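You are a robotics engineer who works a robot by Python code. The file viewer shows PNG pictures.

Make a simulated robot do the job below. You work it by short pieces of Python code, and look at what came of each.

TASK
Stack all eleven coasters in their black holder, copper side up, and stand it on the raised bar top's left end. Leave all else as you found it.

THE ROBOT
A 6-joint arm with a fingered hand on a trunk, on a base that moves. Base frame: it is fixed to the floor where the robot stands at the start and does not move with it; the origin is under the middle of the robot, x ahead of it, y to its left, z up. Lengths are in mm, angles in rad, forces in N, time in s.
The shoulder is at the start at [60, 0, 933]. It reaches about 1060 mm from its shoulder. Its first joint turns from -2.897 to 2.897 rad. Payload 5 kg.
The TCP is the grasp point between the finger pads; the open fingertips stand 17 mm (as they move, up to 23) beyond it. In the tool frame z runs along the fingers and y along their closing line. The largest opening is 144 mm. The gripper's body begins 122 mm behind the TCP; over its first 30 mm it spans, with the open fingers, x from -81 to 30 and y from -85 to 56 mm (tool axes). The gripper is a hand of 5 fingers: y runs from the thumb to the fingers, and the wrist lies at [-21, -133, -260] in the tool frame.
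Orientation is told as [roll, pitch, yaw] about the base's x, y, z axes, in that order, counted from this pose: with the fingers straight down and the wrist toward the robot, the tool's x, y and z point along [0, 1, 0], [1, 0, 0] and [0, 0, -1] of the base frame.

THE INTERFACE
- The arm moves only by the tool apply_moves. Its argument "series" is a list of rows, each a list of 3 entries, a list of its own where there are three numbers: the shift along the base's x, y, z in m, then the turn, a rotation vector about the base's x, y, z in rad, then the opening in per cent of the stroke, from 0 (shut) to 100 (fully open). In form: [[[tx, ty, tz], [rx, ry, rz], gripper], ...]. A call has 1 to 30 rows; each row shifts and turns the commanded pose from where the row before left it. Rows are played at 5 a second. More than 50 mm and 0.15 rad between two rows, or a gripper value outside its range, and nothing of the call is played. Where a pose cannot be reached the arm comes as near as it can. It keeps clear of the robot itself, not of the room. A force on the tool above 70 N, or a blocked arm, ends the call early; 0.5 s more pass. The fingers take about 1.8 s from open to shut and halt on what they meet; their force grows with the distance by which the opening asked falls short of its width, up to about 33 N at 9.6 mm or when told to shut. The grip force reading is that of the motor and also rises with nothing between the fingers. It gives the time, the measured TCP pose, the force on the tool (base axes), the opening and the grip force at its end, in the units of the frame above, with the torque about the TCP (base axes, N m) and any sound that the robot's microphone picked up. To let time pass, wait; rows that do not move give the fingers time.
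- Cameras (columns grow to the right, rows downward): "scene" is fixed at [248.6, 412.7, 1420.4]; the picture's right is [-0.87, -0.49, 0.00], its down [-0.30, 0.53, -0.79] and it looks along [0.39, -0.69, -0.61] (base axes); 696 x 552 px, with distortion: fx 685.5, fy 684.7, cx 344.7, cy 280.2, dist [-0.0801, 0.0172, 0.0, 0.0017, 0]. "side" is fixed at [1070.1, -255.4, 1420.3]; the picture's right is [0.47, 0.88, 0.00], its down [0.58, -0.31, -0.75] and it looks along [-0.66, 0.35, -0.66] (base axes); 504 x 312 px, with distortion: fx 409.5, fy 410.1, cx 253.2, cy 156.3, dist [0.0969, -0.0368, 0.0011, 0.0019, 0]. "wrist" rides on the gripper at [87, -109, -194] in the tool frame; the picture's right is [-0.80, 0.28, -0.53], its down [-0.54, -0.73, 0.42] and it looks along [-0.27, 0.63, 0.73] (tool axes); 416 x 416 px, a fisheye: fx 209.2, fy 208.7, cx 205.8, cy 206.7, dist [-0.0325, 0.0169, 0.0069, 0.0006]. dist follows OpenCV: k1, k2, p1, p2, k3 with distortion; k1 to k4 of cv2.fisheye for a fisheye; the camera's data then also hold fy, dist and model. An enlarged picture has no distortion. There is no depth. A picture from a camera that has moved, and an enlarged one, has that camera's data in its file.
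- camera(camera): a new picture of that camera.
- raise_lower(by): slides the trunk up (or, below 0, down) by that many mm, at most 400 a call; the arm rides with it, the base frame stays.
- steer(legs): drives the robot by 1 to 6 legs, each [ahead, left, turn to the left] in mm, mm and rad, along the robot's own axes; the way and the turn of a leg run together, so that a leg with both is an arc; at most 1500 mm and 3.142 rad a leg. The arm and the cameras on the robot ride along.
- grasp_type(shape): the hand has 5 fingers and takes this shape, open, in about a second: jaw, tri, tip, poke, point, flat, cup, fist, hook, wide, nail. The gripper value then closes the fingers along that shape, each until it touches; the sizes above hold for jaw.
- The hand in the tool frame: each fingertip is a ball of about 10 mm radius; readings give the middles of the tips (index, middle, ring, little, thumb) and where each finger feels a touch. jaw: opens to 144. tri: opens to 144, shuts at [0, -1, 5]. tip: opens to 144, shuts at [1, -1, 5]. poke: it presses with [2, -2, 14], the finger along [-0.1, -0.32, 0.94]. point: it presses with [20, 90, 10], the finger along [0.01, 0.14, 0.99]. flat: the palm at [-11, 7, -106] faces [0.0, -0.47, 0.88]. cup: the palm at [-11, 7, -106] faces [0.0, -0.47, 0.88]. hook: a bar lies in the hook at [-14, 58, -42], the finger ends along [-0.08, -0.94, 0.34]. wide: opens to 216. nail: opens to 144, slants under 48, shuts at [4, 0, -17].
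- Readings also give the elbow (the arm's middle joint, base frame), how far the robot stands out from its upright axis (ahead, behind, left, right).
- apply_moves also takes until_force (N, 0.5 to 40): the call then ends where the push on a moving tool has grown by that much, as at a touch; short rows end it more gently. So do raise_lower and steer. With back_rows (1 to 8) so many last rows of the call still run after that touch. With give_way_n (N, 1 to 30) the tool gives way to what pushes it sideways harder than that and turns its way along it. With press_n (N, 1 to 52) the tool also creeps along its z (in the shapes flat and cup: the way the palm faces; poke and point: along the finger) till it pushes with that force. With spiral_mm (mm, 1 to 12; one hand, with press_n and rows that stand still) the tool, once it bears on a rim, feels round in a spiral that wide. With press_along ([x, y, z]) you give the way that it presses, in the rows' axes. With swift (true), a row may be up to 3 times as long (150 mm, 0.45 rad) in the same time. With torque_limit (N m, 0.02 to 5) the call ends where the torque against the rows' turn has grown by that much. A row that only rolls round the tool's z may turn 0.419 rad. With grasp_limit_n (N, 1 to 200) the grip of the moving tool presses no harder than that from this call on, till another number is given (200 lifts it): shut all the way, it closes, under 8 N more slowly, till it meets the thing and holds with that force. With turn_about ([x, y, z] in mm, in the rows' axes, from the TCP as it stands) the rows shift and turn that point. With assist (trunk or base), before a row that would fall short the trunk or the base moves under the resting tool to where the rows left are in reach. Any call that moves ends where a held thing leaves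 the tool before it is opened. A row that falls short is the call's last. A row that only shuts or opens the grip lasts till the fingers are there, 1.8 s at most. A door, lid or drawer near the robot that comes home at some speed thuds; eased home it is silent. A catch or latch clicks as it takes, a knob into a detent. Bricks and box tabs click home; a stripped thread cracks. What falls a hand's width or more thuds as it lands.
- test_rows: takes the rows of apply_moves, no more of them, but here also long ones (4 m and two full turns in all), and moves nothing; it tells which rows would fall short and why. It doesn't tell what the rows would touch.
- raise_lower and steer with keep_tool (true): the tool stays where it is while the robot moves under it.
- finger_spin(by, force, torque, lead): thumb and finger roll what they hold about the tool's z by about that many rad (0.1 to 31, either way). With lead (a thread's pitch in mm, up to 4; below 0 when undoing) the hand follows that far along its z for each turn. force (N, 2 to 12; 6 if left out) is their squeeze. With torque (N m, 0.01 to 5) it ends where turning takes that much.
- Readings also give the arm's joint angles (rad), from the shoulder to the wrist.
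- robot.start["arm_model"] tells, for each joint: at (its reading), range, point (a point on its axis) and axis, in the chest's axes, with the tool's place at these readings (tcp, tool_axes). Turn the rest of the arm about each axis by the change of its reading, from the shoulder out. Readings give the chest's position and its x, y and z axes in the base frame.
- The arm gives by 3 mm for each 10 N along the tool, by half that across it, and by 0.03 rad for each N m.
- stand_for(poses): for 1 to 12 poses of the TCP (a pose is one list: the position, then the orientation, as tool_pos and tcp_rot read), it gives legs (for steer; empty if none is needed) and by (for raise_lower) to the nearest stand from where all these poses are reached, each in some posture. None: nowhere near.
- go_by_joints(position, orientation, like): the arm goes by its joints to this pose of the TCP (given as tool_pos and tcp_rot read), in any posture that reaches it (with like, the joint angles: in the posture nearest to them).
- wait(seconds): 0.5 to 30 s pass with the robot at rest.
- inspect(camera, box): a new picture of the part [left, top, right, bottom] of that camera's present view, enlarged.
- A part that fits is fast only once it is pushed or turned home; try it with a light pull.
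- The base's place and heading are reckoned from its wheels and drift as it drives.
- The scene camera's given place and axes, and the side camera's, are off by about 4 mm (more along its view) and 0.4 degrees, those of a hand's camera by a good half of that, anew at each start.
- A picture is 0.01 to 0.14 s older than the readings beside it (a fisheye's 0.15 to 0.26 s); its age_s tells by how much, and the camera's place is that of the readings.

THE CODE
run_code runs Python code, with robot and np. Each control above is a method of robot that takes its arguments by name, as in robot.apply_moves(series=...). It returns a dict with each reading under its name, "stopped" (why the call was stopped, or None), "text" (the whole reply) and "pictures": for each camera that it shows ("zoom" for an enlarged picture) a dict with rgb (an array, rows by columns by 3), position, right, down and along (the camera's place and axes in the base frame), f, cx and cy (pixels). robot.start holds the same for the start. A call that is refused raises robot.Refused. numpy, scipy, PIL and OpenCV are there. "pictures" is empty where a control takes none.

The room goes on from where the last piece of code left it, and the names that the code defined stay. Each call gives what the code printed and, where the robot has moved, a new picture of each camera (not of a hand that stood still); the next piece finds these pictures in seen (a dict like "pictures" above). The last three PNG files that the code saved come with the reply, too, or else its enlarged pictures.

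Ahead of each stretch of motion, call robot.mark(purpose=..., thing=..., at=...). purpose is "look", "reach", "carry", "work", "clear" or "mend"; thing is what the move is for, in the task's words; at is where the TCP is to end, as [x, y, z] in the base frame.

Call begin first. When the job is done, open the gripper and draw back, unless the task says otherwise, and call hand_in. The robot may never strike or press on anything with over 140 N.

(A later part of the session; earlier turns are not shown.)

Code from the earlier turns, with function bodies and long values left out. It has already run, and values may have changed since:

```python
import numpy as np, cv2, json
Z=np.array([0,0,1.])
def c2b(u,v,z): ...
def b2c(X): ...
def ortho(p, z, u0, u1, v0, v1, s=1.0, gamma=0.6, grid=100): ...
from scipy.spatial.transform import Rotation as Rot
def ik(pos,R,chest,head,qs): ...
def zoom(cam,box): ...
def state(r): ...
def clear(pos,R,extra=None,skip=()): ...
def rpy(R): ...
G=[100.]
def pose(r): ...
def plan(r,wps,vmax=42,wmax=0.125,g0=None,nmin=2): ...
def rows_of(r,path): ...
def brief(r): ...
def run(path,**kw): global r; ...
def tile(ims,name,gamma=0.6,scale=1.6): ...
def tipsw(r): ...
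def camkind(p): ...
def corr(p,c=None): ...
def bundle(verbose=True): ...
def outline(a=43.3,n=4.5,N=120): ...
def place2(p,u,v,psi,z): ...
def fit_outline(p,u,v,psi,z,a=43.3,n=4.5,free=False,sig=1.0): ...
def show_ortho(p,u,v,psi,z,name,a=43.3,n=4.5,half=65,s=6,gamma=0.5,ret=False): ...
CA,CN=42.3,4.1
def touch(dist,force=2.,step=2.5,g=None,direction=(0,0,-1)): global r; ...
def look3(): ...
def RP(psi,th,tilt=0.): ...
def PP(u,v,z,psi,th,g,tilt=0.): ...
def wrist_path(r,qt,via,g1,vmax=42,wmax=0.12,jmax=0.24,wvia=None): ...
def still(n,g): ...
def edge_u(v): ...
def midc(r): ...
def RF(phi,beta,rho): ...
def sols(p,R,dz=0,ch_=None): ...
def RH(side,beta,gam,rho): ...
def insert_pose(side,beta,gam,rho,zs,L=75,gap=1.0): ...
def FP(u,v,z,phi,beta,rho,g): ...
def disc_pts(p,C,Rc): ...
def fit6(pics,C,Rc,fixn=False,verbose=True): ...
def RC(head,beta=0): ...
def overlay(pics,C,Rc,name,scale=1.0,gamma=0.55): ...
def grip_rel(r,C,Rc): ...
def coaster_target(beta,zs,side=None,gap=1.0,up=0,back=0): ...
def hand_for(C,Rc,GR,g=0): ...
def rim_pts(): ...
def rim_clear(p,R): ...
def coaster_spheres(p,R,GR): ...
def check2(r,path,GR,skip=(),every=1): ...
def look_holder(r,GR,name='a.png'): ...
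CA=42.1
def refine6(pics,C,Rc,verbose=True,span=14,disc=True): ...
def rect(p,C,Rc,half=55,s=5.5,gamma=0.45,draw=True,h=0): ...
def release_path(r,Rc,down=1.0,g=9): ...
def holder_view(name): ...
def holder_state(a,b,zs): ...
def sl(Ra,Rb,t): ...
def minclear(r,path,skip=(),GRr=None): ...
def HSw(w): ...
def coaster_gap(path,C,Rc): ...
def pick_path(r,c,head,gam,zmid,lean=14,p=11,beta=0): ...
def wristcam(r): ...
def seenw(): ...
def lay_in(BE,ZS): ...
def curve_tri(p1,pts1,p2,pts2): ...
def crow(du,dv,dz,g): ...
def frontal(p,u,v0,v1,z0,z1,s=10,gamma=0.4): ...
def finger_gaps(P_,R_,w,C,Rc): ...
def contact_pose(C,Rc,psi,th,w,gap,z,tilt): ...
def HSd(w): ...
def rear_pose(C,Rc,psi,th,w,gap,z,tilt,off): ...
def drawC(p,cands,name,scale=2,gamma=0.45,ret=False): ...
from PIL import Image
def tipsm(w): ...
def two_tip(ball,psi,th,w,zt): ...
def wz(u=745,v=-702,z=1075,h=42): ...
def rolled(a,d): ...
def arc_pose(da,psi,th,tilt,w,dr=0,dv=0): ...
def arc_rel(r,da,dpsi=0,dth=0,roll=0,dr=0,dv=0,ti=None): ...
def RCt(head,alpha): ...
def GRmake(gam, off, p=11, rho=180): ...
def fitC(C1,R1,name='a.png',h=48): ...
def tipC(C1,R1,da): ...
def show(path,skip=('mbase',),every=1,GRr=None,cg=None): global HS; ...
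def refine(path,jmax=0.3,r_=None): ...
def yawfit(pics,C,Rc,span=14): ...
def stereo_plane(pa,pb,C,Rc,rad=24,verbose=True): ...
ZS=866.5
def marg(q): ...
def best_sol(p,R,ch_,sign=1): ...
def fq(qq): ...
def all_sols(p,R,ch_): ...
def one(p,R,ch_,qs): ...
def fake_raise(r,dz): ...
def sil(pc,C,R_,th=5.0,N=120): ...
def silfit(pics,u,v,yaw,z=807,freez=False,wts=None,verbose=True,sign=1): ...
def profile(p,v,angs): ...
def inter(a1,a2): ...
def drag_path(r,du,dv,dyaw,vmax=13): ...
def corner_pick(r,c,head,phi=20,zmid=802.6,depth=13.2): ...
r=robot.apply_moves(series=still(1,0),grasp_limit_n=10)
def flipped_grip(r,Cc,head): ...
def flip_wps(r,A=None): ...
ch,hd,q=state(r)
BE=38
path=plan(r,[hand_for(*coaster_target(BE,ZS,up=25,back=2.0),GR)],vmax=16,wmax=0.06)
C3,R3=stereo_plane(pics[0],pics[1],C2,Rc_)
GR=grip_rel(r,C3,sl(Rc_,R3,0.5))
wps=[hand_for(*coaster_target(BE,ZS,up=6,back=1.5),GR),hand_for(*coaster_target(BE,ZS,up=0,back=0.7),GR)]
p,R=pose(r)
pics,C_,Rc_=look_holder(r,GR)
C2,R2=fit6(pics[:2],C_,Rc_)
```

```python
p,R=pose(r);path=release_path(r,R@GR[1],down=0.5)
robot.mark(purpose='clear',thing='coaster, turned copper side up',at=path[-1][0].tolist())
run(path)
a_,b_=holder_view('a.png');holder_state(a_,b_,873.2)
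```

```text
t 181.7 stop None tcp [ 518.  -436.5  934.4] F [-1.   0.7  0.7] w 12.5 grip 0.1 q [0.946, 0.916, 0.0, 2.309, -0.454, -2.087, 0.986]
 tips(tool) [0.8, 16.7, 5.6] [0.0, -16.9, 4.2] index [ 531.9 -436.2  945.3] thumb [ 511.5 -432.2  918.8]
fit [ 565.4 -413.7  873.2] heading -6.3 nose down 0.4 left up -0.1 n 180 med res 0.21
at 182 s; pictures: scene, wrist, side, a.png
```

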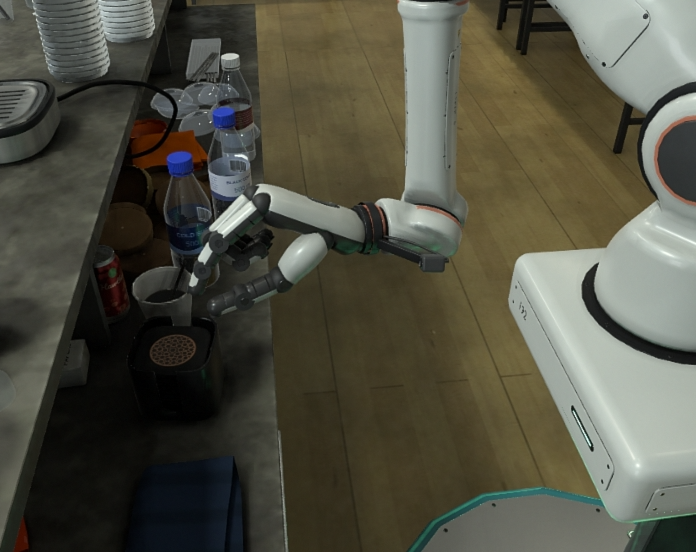

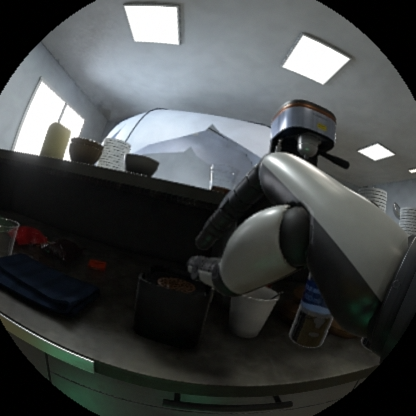

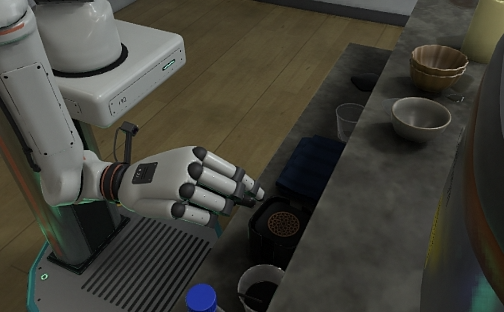

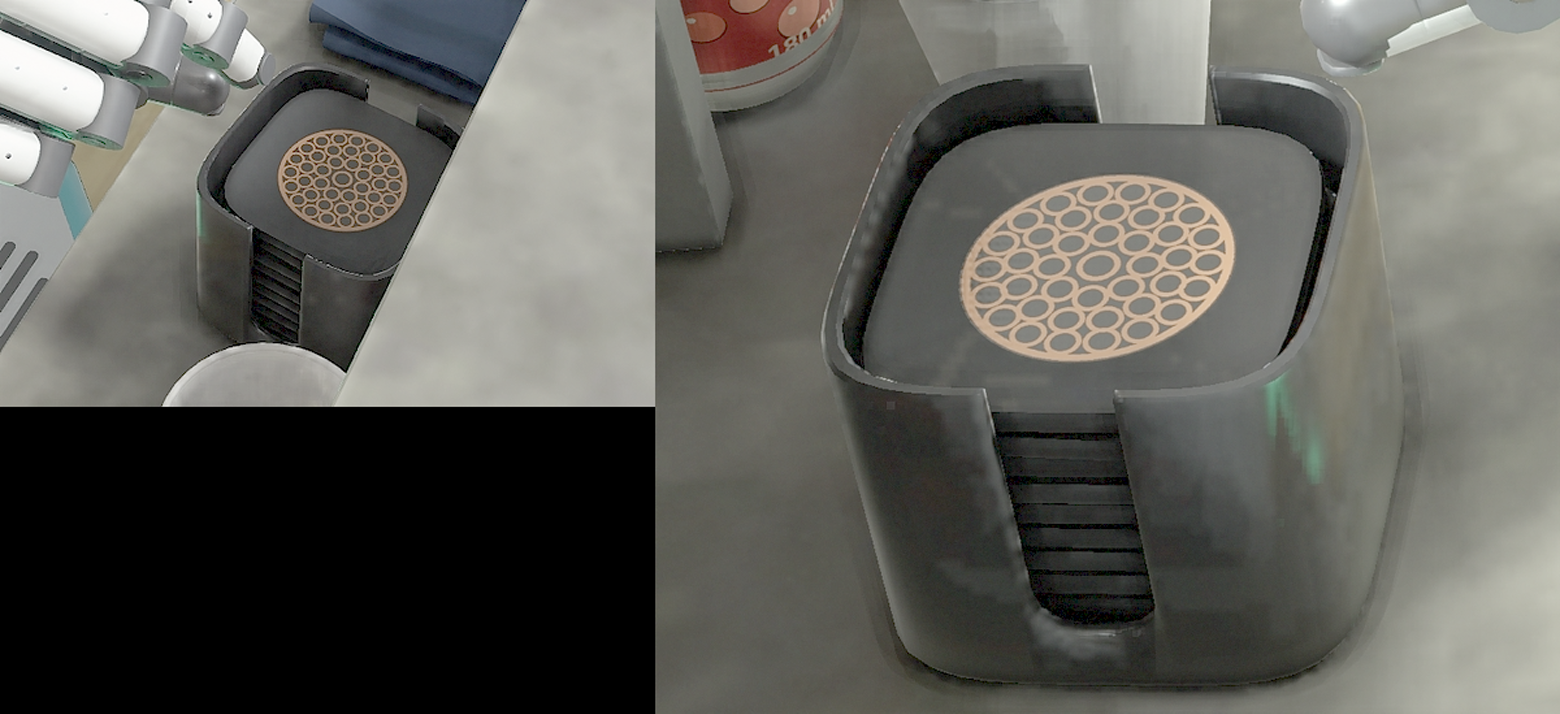

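```python
ZS=873.2
z1=zoom('scene',[160,368,210,418]);z2=zoom('side',[256,228,296,268]);tile([z1,z2],'a.png',0.38,1.3)
Ep=(562,213,-47.9)
t=PP(Ep[0],Ep[1],814,Ep[2]+90,66,65,1.0)
wps=[FP(530,-385,968,23,37,16,14),FP(546,-210,978,28,36,56,30),FP(552,-35,960,17,31,86,48),FP(556,115,920,-18,26,97,62),PP(560,207,855,Ep[2]+93,66,65,4),t]
path=refine(plan(r,wps,vmax=46,wmax=0.14),0.33);print(len(path));show(path,skip=(),every=2,cg=(c2b(Ep[0],Ep[1],805.3),RC(Ep[2])))
print(robot.test_rows(series=rows_of(r,path)[:30])['text'][:200])
```

```text
29
0 [ 519. -436.  940.] 10 [ 0.95  0.89  2.31 -0.51 -2.05  0.93] dq 0.06 e 0.0 [('holder', (32, 1)), ('b1', (82, 41)), ('cup', (94, 1))] [605. 598.]
2 [ 521. -421.  957.] 11 [ 0.93  0.78  2.31 -0.68 -1.94  0.73] dq 0.1 e 0.0 [('holder', (48, 1)), ('bar', (92, 0)), ('b1', (104, 15))] [591. 592.]
4 [ 525. -393.  969.] 14 [ 0.88  0.69  2.32 -0.82 -1.87  0.55] dq 0.09 e 0.0 [('holder', (60, 1)), ('bar', (86, 0)), ('cup', (130, 1))] [564. 572.]
6 [ 531. -353.  975.] 18 [ 0.79  0.64  2.31 -0.93 -1.82  0.38] dq 0.08 e 0.0 [('holder', (64, 1)), ('bar', (82, 0)), ('bowl', (136, 0))] [522. 540.]
8 [ 537. -293.  979.] 24 [ 0.65  0.58  2.31 -1.01 -1.75  0.23] dq 0.08 e 0.0 [('bar', (80, 0)), ('holder', (82, 1)), ('towel', (125, 1))] [462. 490.]
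10 [ 542. -213.  981.] 30 [ 0.44  0.5   2.36 -1.04 -1.61  0.02] dq 0.12 e 0.0 [('bar', (77, 1)), ('holder', (127, 53)), ('towel', (128, 1))] [384. 422.]
12 [ 546. -124.  975.] 39 [ 0.17  0.43  2.43 -0.92 -1.41 -0.28] dq 0.16 e 0.0 [('bar', (69, 1)), ('ccup', (97, 0)), ('bowl2', (118, 1))] [297. 347.]
14 [548. -36. 963.] 48 [-0.17  0.39  2.46 -0.62 -1.18 -0.6 ] dq 0.19 e 0.0 [('bar', (67, 1)), ('ccup', (72, 1)), ('bowl2', (114, 1))] [213. 274.]
16 [549.   7. 955.] 52 [-0.39  0.4   2.46 -0.29 -1.07 -0.79] dq 0.17 e 0.0 [('ccup', (67, 1)), ('bar', (71, 1)), ('towel', (121, 1))] [174. 239.]
18 [550.  44. 946.] 55 [-0.6   0.45  2.42  0.12 -1.01 -0.98] dq 0.2 e 0.0 [('ccup', (61, 1)), ('bar', (78, 1)), ('towel', (127, 1))] [143. 208.]
20 [551.  76. 937.] 58 [-0.78  0.51  2.33  0.5  -0.99 -1.15] dq 0.19 e 0.0 [('ccup', (61, 1)), ('bar', (87, 1)), ('counter', (122, 0))] [121. 182.]
22 [551. 107. 926.] 61 [-0.91  0.6   2.2   0.85 -0.99 -1.31] dq 0.17 e 0.0 [('ccup', (72, 1)), ('bar', (83, 11)), ('counter', (110, 0))] [104. 156.]
24 [554. 163. 902.] 63 [-1.08  0.82  1.84  1.46 -1.06 -1.61] dq 0.29 e 0.0 [('bar', (72, 13)), ('counter', (85, 0)), ('doors', (94, 0))] [ 79. 105.]
26 [557. 208. 865.] 65 [-1.15  1.1   1.39  1.92 -1.27 -1.74] dq 0.24 e 0.0 [('counter', (50, 0)), ('doors', (59, 0)), ('bar', (75, 13))] [44. 55.]
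28 [560. 217. 816.] 65 [-1.16  1.28  1.2   1.98 -1.36 -1.65] dq 0.05 e 0.0 [('counter', (5, 0)), ('doors', (14, 0)), ('band', (31, 52))] [7. 6.]
every row is in reach
fingertips at the last pose, as now bent (base frame): [[330.0, 520.0, 812.0], [261.0, 513.0, 857.0], [259.0, 511.0, 884.0], [258.0, 510.0, 902.0], [322.0, 488.0, 815.0]]
at 182 s; pictures: scene, wrist, side, a.png
```

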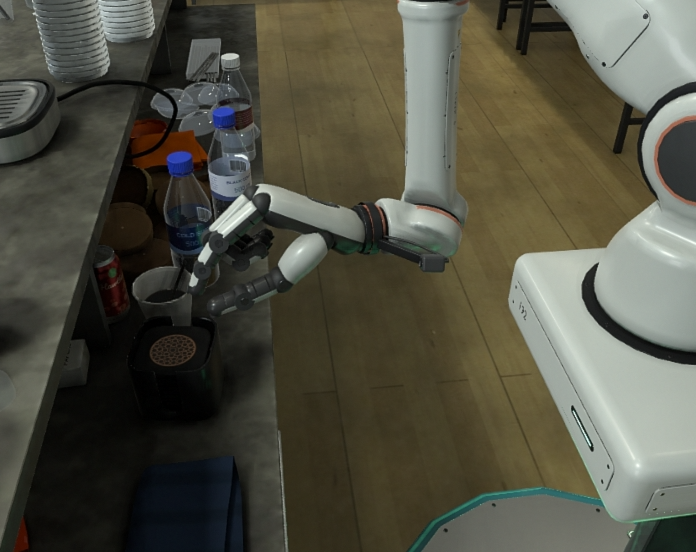

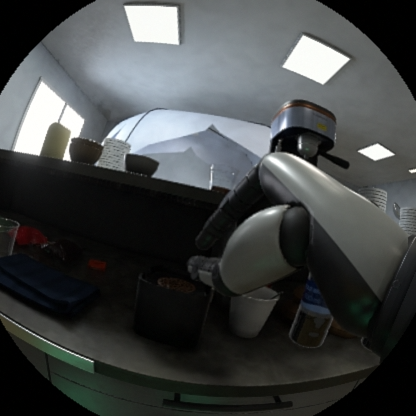

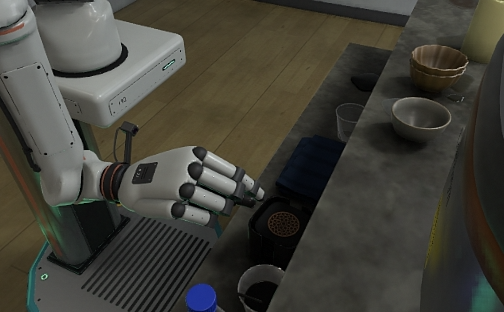

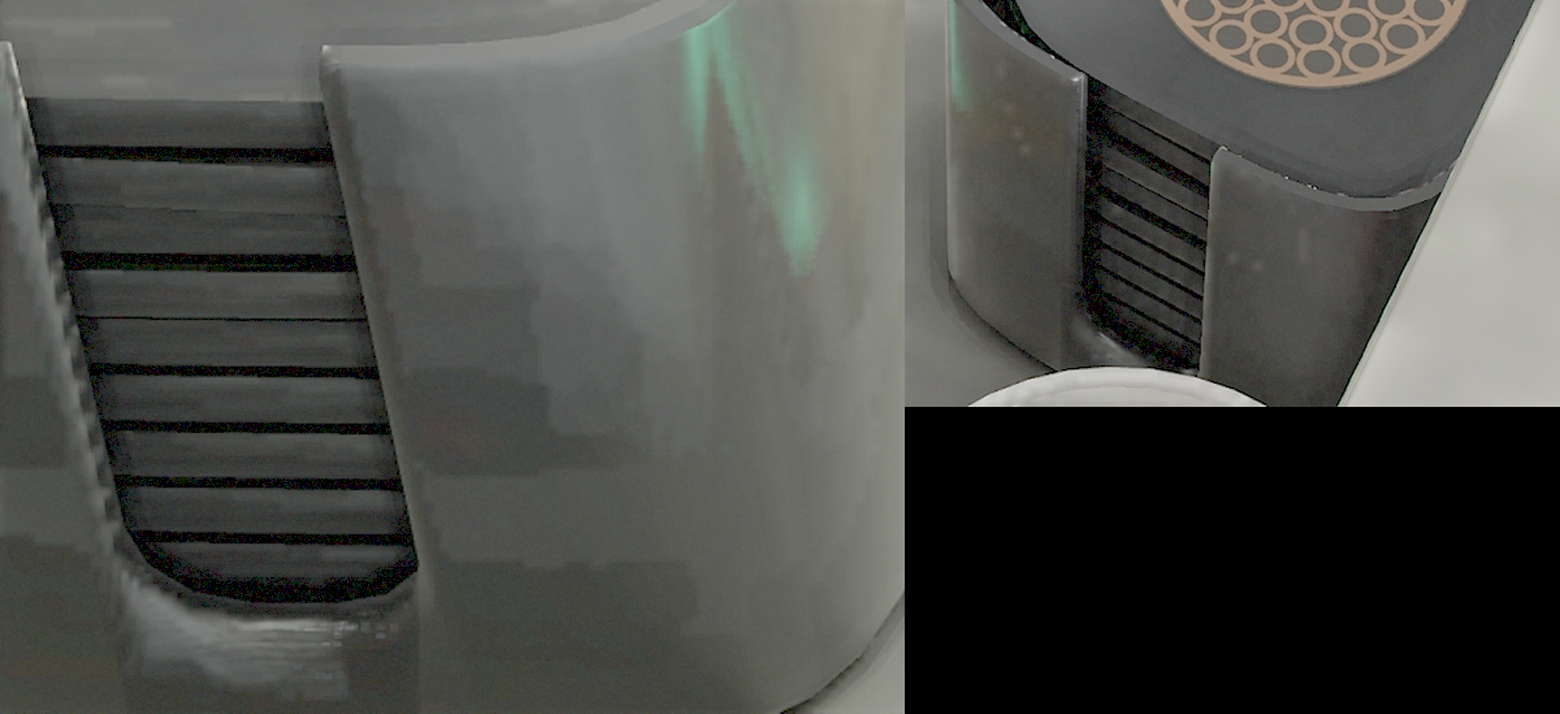

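```python
robot.mark(purpose='reach',thing='last coaster on the counter, black side up',at=(t[0]-Z*5).tolist())
path=refine(plan(r,wps[:-1]+[PP(Ep[0],Ep[1],828,Ep[2]+90,66,65,1.5),t],vmax=46,wmax=0.14),0.33)
path=path[:-1]+[((path[-2][0]*0.3+path[-1][0]*0.7),path[-1][1],65),path[-1]];print(len(path),[round(b2c(x[0])[2]) for x in path[-5:]])
run(path,grasp_limit_n=16)
b=wz(Ep[0],Ep[1],805,60);print('mid',midc(r))
drawC(b,[(c2b(Ep[0],Ep[1],805.3),RC(Ep[2]))],'a.png',2.2)
```

```text
30 [886, 863, 831, 821, 816]
t 188.8 stop None tcp [558.1 216.6 816.2] F [-0.4 -0.6  0.7] w 92.1 grip 0.1 q [-1.161, 1.265, 0.0, 1.216, 1.972, -1.353, -1.648]
 tips(tool) [-0.6, 56.5, 5.4] [0.1, -58.7, 4.2] index [603.4 250.7 813.2] thumb [517.2 174.3 815.7]
mid [560.62 212.28 814.28]
at 189 s; pictures: scene, wrist, side, a.png
```

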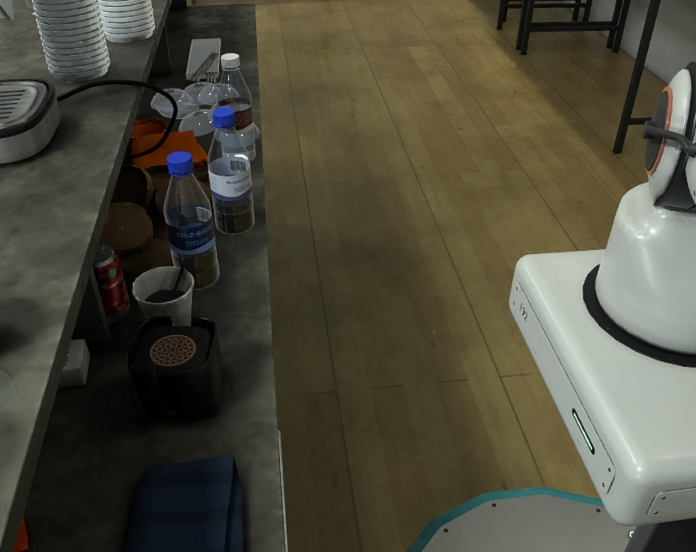

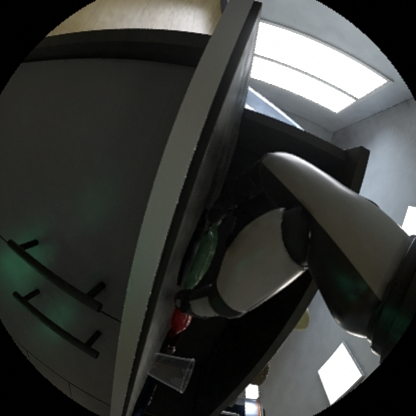

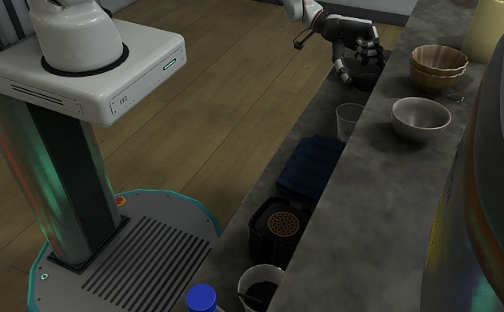

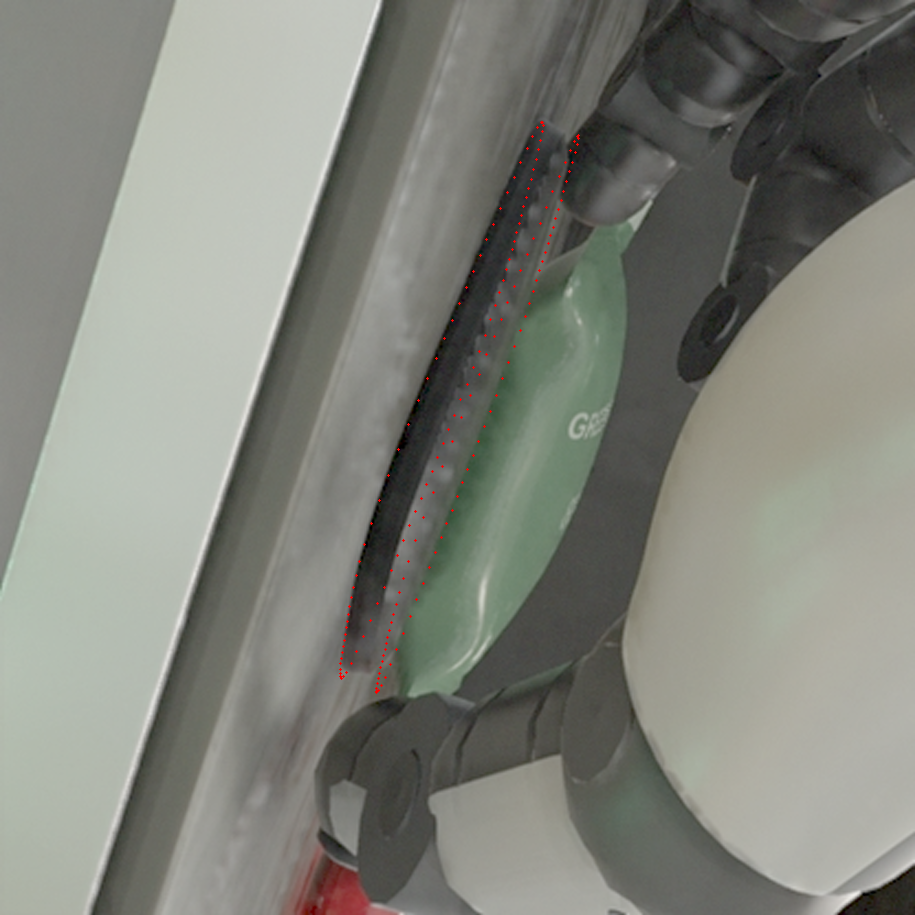

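```python
touch(9,force=2.0,step=2.25,g=61)
print('mid',midc(r))
r=robot.apply_moves(series=still(1,0),grasp_limit_n=4,press_n=3,press_along=[0,0,-1]);G[0]=0;brief(r);print('mid',midc(r))
ok=77<r['width']<84 and r['finger_force']>2.5 and r.get('touch') and r['touch'][0] and r['touch'][4]
print('held',bool(ok))
if ok:
    m=midc(r);path=drag_path(r,471.3-m[0],92-m[1],6,vmax=16)
    robot.mark(purpose='carry',thing='last coaster on the counter, black side up',at=path[-1][0].tolist())
    run(path,press_n=3,press_along=[0,0,-1]);print('mid',midc(r))
sa=zoom('side',[290,55,370,135]);xs=silfit([sa],468,96,-42,z=806.5,sign=1)
im=ortho(corr(sa),806,400,540,20,170,s=6,gamma=0.45,grid=20).copy();o,_=outline(CA,CN,80)
for a_,b_,_z in b2c(c2b(xs[0],xs[1],0)+o@RC(xs[2])[:,:2].T): cv2.circle(im,(int((170-b_)*6),int((540-a_)*6)),2,(255,0,0),-1)
Image.fromarray(im).save('a.png')
```

```text
t 190.2 stop stopped in row 4: the force on the tool changed by as much as was asked; the commanded pose now lies on the row's line, as far along as the tool got tcp [558.3 217.6 812.6] F [-1.  -0.5  1.6] w 90.4 grip 0.1 q [-1.161, 1.279, 0.0, 1.206, 1.97, -1.354, -1.642]
 tips(tool) [0.0, 54.0, 5.8] [-0.2, -54.5, 4.3] index [601.8 249.9 809.3] thumb [520.6 178.  812. ]
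 > touch: [[6.5, 56.0, 12.1], -, -, -, -]
 > stopped in row 4: the force on the tool changed by as much as was asked; the commanded pose now lies on the row's line, as far along as the tool got
mid [560.75 213.31 810.69]
t 190.9 stop None tcp [557.8 217.8 812.4] F [ 0.8 -0.1  0.6] w 80.1 grip 3.9 q [-1.161, 1.274, 0.0, 1.21, 1.974, -1.347, -1.648]
 tips(tool) [-0.8, 49.8, 5.4] [-0.6, -51.3, 3.3] index [598.2 247.3 809.9] thumb [521.9 181.  812.7]
 > touch: [[4.2, 45.4, 7.5], -, -, -, [3.1, -41.5, 6.1]]
mid [560.27 213.52 810.47]
held True
t 193.5 stop None tcp [469.6  95.7 812.3] F [1.1 1.2 2.3] w 78.2 grip 4.0 q [-1.227, 1.019, 0.0, 1.88, 1.763, -1.377, -1.182]
 tips(tool) [0.5, 49.1, 6.3] [0.2, -50.8, 5.5] index [506.4 128.6 808.4] thumb [439.3  54.6 810.8]
 > touch: [[3.4, 43.2, 7.3], -, -, -, [3.7, -42.4, 5.7]]
mid [472.5   91.75 810.37]
sil [470.2  96.1 -45.6 806.5] 0.54
at 194 s; pictures: scene, wrist, side, a.png
```

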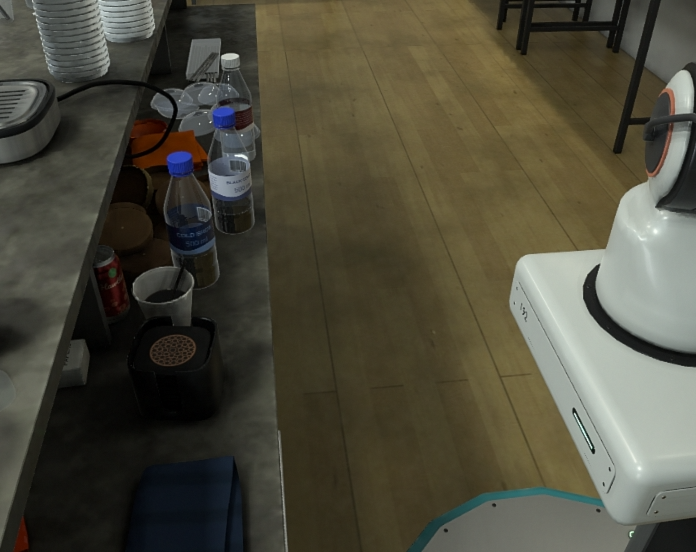

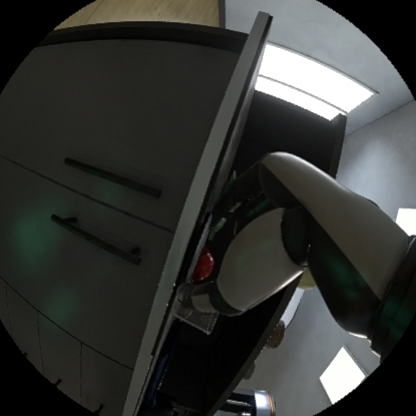

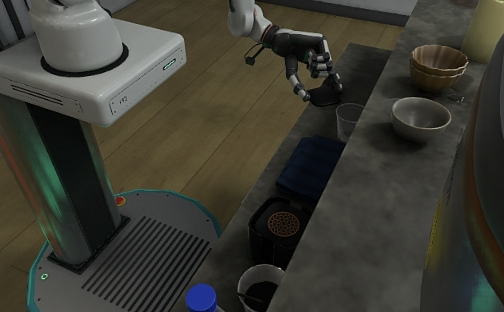

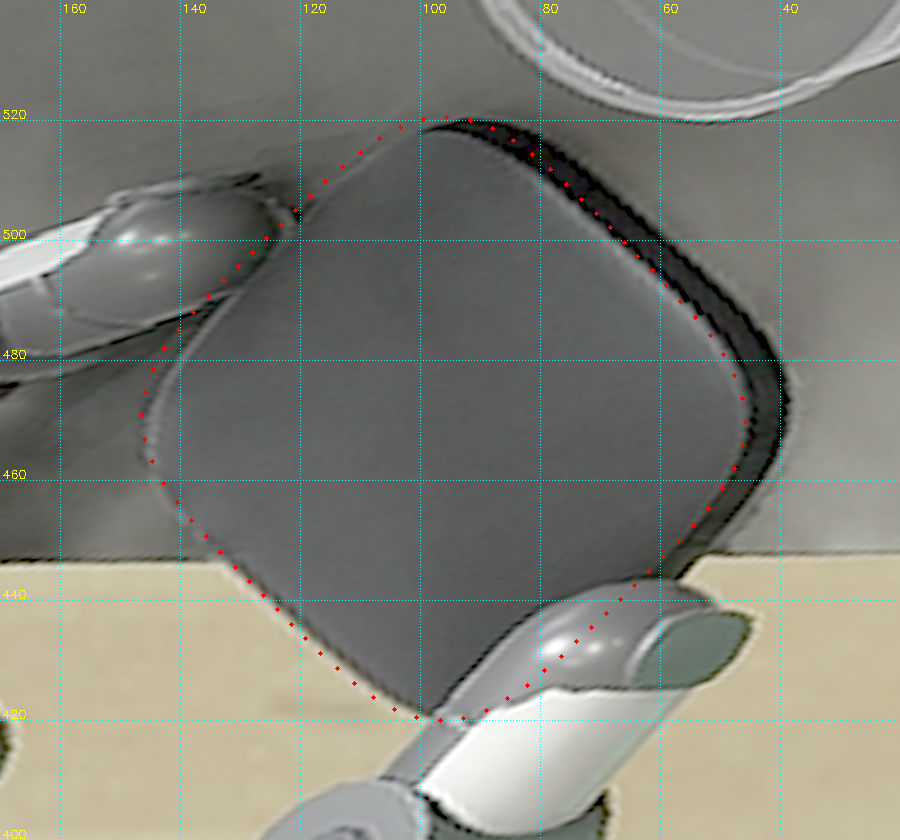

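```python
r=robot.apply_moves(series=[crow(-2.2,0,0,0),crow(-1.2,0,0,0)],press_n=3,press_along=[0,0,-1]);print('mid',midc(r))
Cc=c2b(467,91.5,805.3);Rc=RC(-42)
path,fin=corner_pick(r,(467,91.5),-42,phi=21)
gp=np.array([finger_gaps(P_,R_,g*1.44,Cc,Rc) for P_,R_,g in path]).T.round(0);print(gp)
tr=robot.test_rows(series=rows_of(r,path+[fin]))['text'];print(tr[:100])
if tr.startswith('every row') and gp[:,2:].min()>5:
    robot.mark(purpose='reach',thing='last coaster on the counter, black side up',at=fin[0].tolist())
    run(path,grasp_limit_n=10)
    b=wz(462,91,805,55);sa=zoom('side',[280,55,360,135])
    x_=silfit([b],467,91.5,-42,z=805.3,sign=1);x2=silfit([sa],466,94,-43,z=806.5)
    Image.fromarray(drawC(b,[(c2b(x_[0],x_[1],x_[3]),RC(x_[2])),(Cc,Rc)],'',2.2,ret=True)).save('a.png')
```

```text
mid [467.53  90.4  809.77]
[[ 3.  5.  9. 12. 10.  9.  8. 11. 14. 16. 15. 13. 13. 14. 16. 17. 17. 17. 17.]
 [ 2.  4. 14. 26. 32. 37. 41. 45. 47. 48. 47. 45. 41. 37. 32. 27. 22. 17. 15.]]
every row is in reach
fingertips at the last pose, as now bent (base frame): [[294.0, 327.0, 752.0],
t 199.4 stop None tcp [404.9  82.2 803. ] F [-0.9 -0.6  0.3] w 32.2 grip 4.8 q [-1.23, 0.923, 0.0, 2.309, 1.108, -1.11, -2.737]
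 tips(tool) [0.6, 24.6, 5.0] [-0.6, -26.1, 4.3] index [408.8  83.4 778.2] thumb [409.8  84.3 828.9]
sil [467.1  87.5 -41.  805.3] 0.29
sil [464.7  93.2 -42.5 806.5] 0.8
at 199 s; pictures: scene, wrist, side, a.png
```

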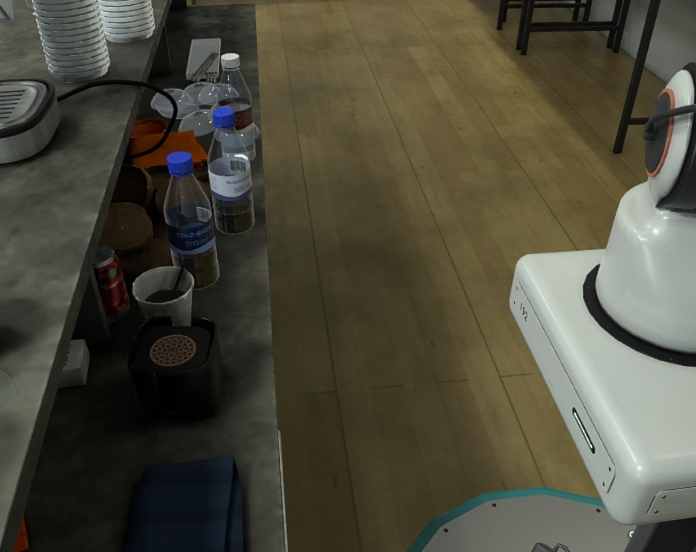

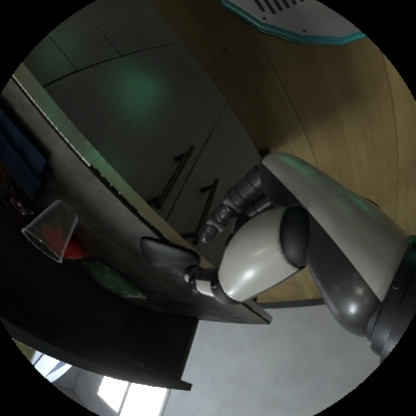

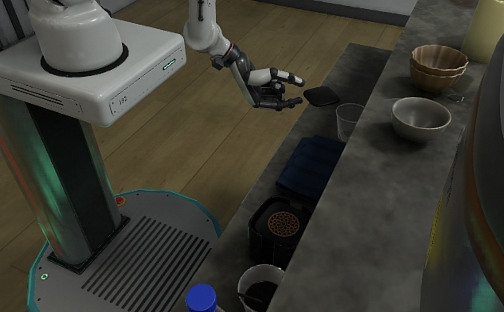

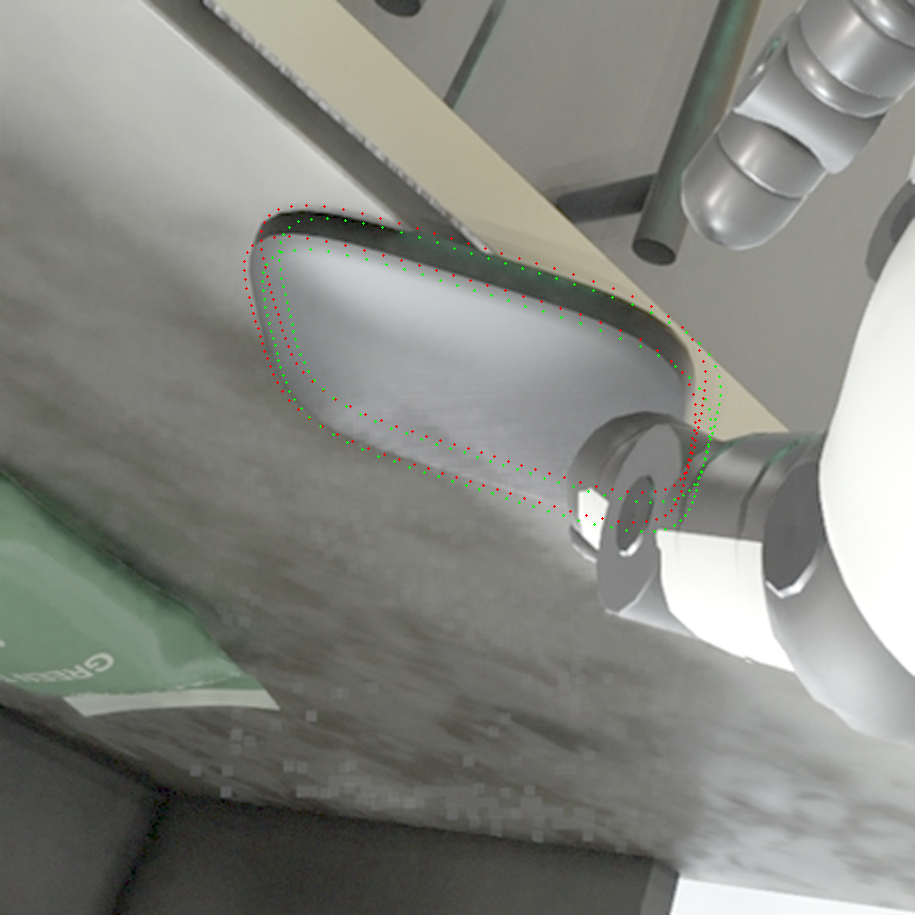

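```python
Cc=c2b(467.5,88.8,805.3);Rc=RC(-41.5)
run(plan(r,[FP(431,86.3,802.6,21,2,180,13)],vmax=11))
r=robot.apply_moves(series=still(1,0),grasp_limit_n=10);G[0]=0;brief(r)
GR=flipped_grip(r,Cc,-41.5);print(GR[0].round(1))
wps=flip_wps(r,[(465,98,885,15,8,158),(527,68,955,22,24,123),(546,-40,987,30,35,92),(548,-200,988,30,38,62),(546,-350,987,25,37,27)])
wps[-1]=hand_for(*coaster_target(34,ZS,up=55,back=6),GR)
path=refine(plan(r,wps,vmax=42,wmax=0.14),0.33);print(len(path));show(path,skip=(),GRr=GR,every=4)
print(robot.test_rows(series=rows_of(r,path)[:30])['text'][:100])
b=wz(458,89,805,55);sa=zoom('side',[280,55,360,135]);tile([b,sa],'a.png',0.45,1.5)
```

```text
t 200.7 stop None tcp [428.4  84.3 803.7] F [-0.7  0.2 -0.1] w 18.4 grip 0.1 q [-1.173, 0.927, 0.0, 2.278, 1.073, -1.093, -2.786]
 tips(tool) [0.1, 18.8, 6.0] [0.1, -20.9, 3.6] index [433.4  86.1 784.7] thumb [432.5  85.7 824.5]
t 202.2 stop None tcp [428.2  84.  803.7] F [ 0.4 -0.1  0.4] w 5.5 grip 10.1 q [-1.173, 0.927, 0.0, 2.278, 1.073, -1.093, -2.786]
 tips(tool) [1.3, 9.3, 4.6] [0.8, -14.0, 2.8] index [432.6  84.4 794.2] thumb [431.6  84.5 817.6]
 > mean force: [0.17, -0.33, -0.28]
 > touch: [[2.3, 2.3, 4.7], -, -, -, [0.6, -5.0, 3.3]]
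[ 9.7  2.7 38.5]
30
0 [426.  85. 826.] 0 [-1.18  0.87  2.31  1.09 -1.09 -2.76] dq 0.06 e 0.0 [('counter', (13, 0)), ('band', (14, 0)), ('doors', (30, 74))] 
4 [478.  94. 907.] 0 [-0.9   0.49  2.4   0.45 -0.68 -2.32] dq 0.25 e 0.0 [('counter', (71, 74)), ('ccup', (73, 74)), ('band', (75, 9))] 
8 [512.  77. 944.] 0 [-0.62  0.35  2.39 -0.43 -0.59 -1.52] dq 0.18 e 0.0 [('ccup', (60, 74)), ('bar', (80, 84)), ('counter', (91, 74))] 
12 [538.   8. 983.] 0 [-0.24  0.3   2.34 -1.13 -0.94 -0.54] dq 0.22 e 0.0 [('bar', (39, 83)), ('ccup', (40, 73)), ('counter', (114, 72))] 
16 [ 544. -146.  991.] 0 [ 0.25  0.39  2.32 -1.19 -1.42 -0.07] dq 0.12 e 0.0 [('bar', (26, 83)), ('ccup', (52, 71)), ('bowl2', (70, 83))] 
20 [ 544. -291.  991.] 0 [ 0.63  0.53  2.29 -1.06 -1.71  0.26] dq 0.08 e 0.0 [('bar', (28, 83)), ('bowl', (77, 83)), ('towel', (98, 71))] 
24 [ 541. -386.  987.] 0 [ 0.84  0.66  2.28 -0.81 -1.88  0.6 ] dq 0.09 e 0.0 [('bar', (43, 83)), ('holder', (53, 71)), ('towel', (113, 71))] 
28 [ 537. -437.  972.] 0 [ 0.91  0.83  2.29 -0.46 -2.09  0.95] dq 0.09 e 0.0 [('holder', (49, 70)), ('bar', (66, 71)), ('b1', (79, 41))] 
29 [ 537. -439.  970.] 0 [ 0.91  0.85  2.3  -0.42 -2.12  0.99] dq 0.04 e 0.0 [('holder', (48, 69)), ('bar', (65, 71)), ('b1', (76, 41))] 
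every row is in reach
fingertips at the last pose, as now bent (base frame): [[696.0, -30.0, 975.0],
at 202 s; pictures: scene, wrist, side, a.png
```

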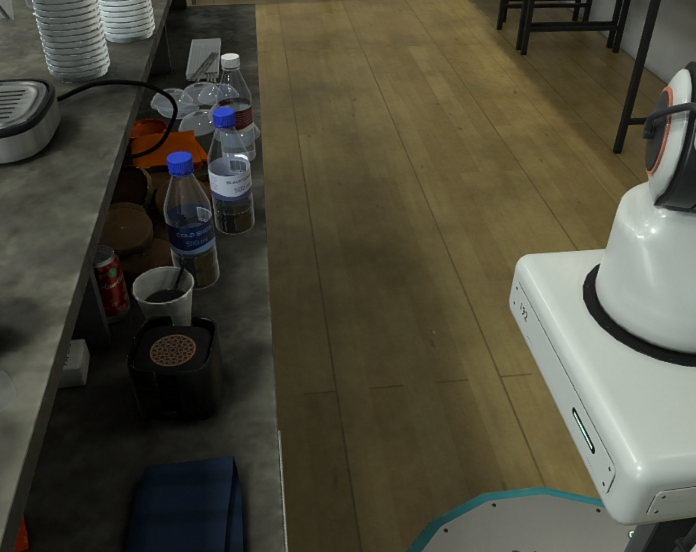

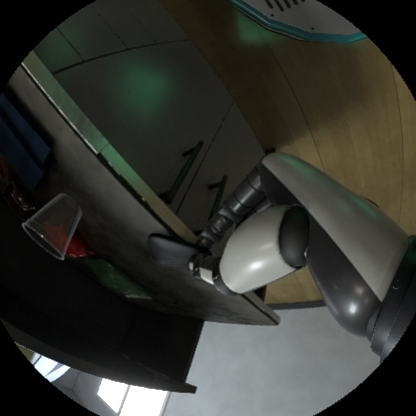

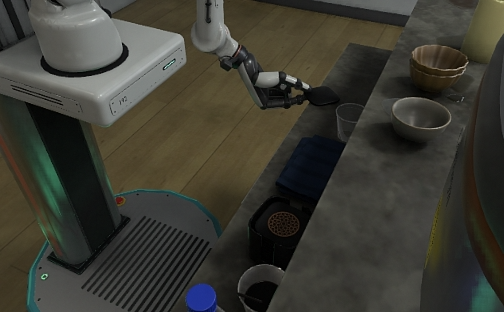

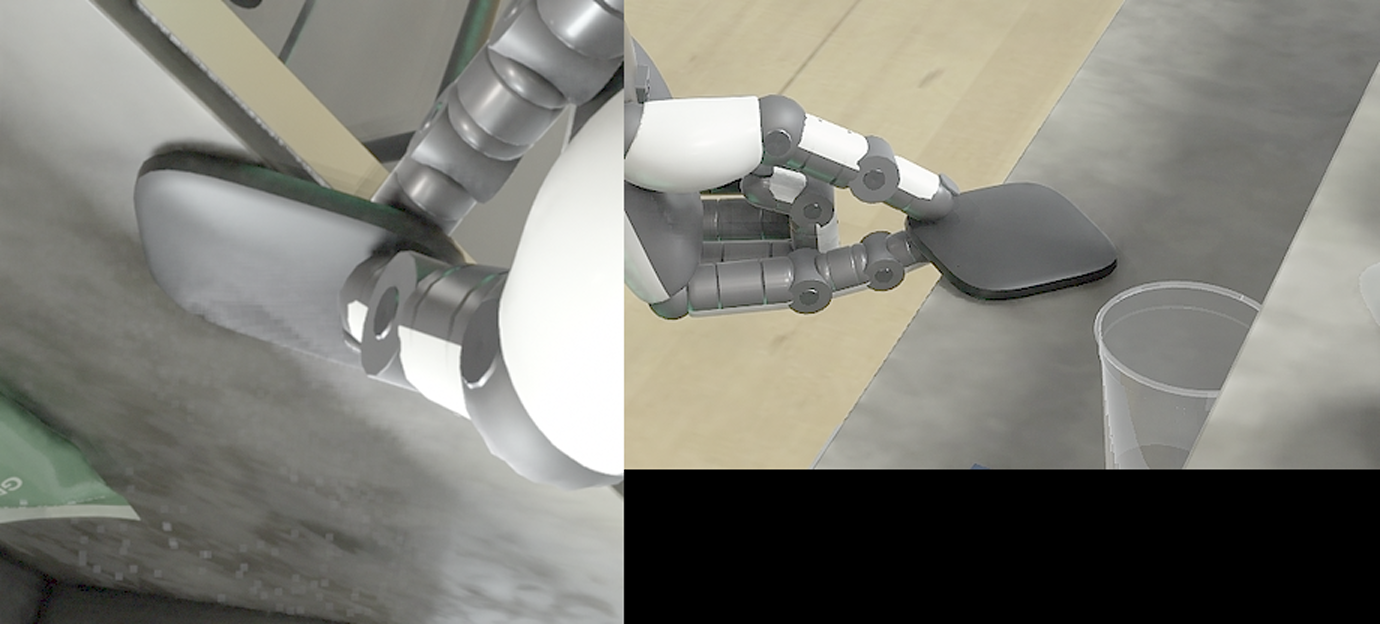

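```python
robot.mark(purpose='carry',thing='last coaster, turned copper side up',at=hand_for(*coaster_target(33,ZS),GR)[0].tolist())
run(path,grasp_limit_n=16)
pics,C_,Rc_=look_holder(r,GR)
C2,R2=fit6(pics[:2],C_,Rc_);C3,R3=stereo_plane(pics[0],pics[1],C2,R2)
print('expected',b2c(C_).round(1))
Image.fromarray(np.hstack([rect(p_,C3,R3,half=55,s=5.5) for p_ in pics[:2]])).save('a.png')
```

```text
t 209.4 stop None tcp [ 535.1 -439.4  970. ] F [-0.3 -0.   0.1] w 3.2 grip 16.0 q [0.913, 0.841, 0.0, 2.304, -0.431, -2.11, 0.984]
 tips(tool) [2.7, 8.8, 6.0] [0.3, -12.0, 2.9] index [ 543.8 -435.5  975.3] thumb [ 531.  -437.1  958.6]
 > touch: [[2.0, 2.7, 4.4], -, -, -, [-0.3, -4.2, 3.7]]
fit [ 565.1 -413.6  950.5] heading -13.5 nose down 34.3 left up -9.0 n 176 med res 0.33
ncc 0.95 [0.17 0.37 0.06 0.39] [ 565.2 -413.6  950.6] nose down 34.4 left up -8.3
expected [ 564.9 -416.6  956.8]
at 209 s; pictures: scene, wrist, side, a.png
```

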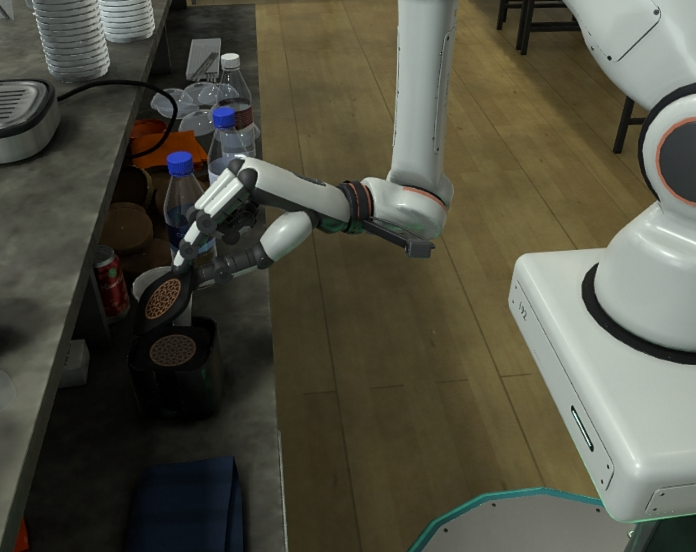

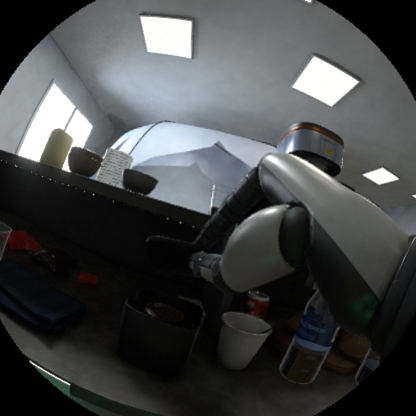

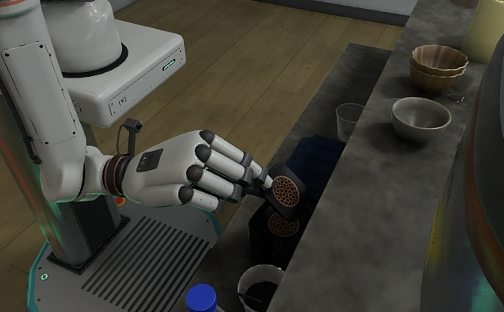

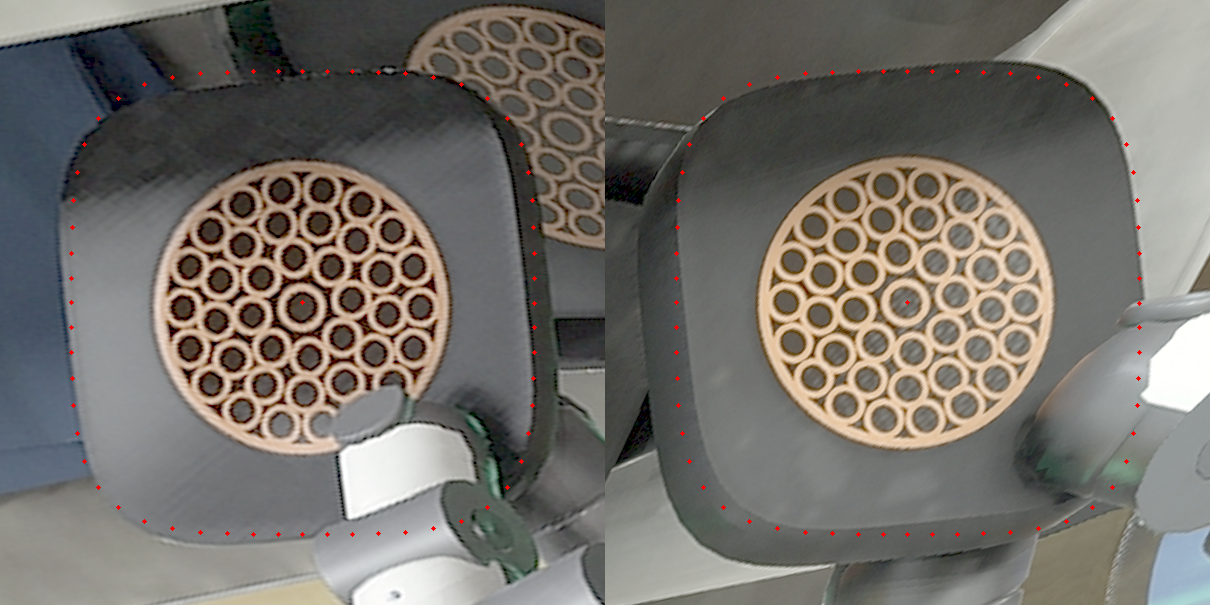

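```python
R3=R3@Rot.from_euler('z',np.radians(5.2)).as_matrix()
GR=grip_rel(r,C3,R3);ch,hd,q=state(r);BE=None
for be in(27,29,31,33,35,37):
    P_,R_,_=hand_for(*coaster_target(be,ZS),GR);qq,e=ik(P_,R_,ch,hd,q)
    HS=HSd(4);a_=rim_clear(P_,R_);HS=HSd(13);b_=rim_clear(P_-Z*0.5,R_);HS=HSd(4)
    print(be,a_,b_,qq[[0,1,3,4,5,6]].round(2),round(e,1),clear(P_,R_,coaster_spheres(P_,R_,GR),('holder',)))
    if BE is None and b_[0]>=4: BE=be
print('BE',BE)
path=plan(r,[hand_for(*coaster_target(BE,ZS,up=18,back=2.0),GR)],vmax=14,wmax=0.06)
run(path)
pics,C_,Rc_=look_holder(r,GR)
C2,R2=fit6(pics[:2],C_,Rc_);C3,R3=stereo_plane(pics[0],pics[1],C2,Rc_)
print('expected',b2c(C_).round(1),'wanted',b2c(coaster_target(BE,ZS,up=18,back=2.0)[0]).round(1))
Image.fromarray(np.hstack([rect(p_,C3,R3,half=55,s=4.4) for p_ in pics[:2]])).save('a.png')
tile(pics,'b.png',0.45,0.9)
```

```text
27 (np.float64(-1.2), 71) (np.float64(-4.3), 71) [ 0.89  1.18  2.12 -0.1  -2.54  1.17] 0.0 [('cup', (45, 76)), ('counter', (75, 63)), ('b1', (76, 40))]
29 (np.float64(1.7), 71) (np.float64(-1.4), 71) [ 0.89  1.15  2.15 -0.14 -2.46  1.14] 0.0 [('cup', (45, 76)), ('counter', (75, 63)), ('b1', (75, 40))]
31 (np.float64(4.7), 71) (np.float64(1.5), 71) [ 0.89  1.11  2.17 -0.19 -2.39  1.1 ] 0.0 [('cup', (45, 76)), ('b1', (73, 40)), ('counter', (75, 63))]
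33 (np.float64(7.6), 71) (np.float64(4.4), 71) [ 0.89  1.08  2.2  -0.22 -2.32  1.08] 0.0 [('cup', (46, 76)), ('b1', (71, 41)), ('counter', (76, 63))]
35 (np.float64(10.6), 71) (np.float64(7.4), 71) [ 0.89  1.04  2.22 -0.26 -2.26  1.06] 0.0 [('cup', (46, 76)), ('b1', (69, 41)), ('counter', (76, 63))]
37 (np.float64(13.5), 71) (np.float64(10.3), 71) [ 0.88  1.01  2.24 -0.29 -2.19  1.04] 0.0 [('cup', (46, 76)), ('b1', (67, 41)), ('counter', (76, 63))]
BE 33
t 210.7 stop None tcp [ 538.  -439.8  934.2] F [-0.5  0.5 -0.6] w 3.5 grip 16.5 q [0.885, 1.028, 0.0, 2.236, -0.213, -2.325, 1.089]
 tips(tool) [2.7, 8.8, 6.0] [0.7, -13.4, 3.7] index [ 546.7 -437.   940.3] thumb [ 534.6 -435.4  921.5]
 > touch: [[0.7, 2.4, 5.0], -, -, -, [1.2, -4.4, 4.0]]
fit [ 571.8 -416.4  920.1] heading -8.5 nose down 32.7 left up 0.3 n 164 med res 0.28
ncc 0.89 [-0.26  0.69  0.26  0.28] [ 571.6 -416.4  919.9] nose down 33.3 left up 1.3
expected [ 570.8 -414.7  918.7] wanted [ 570.4 -416.6  919.5]
at 211 s; pictures: scene, wrist, side, a.png, b.png
```

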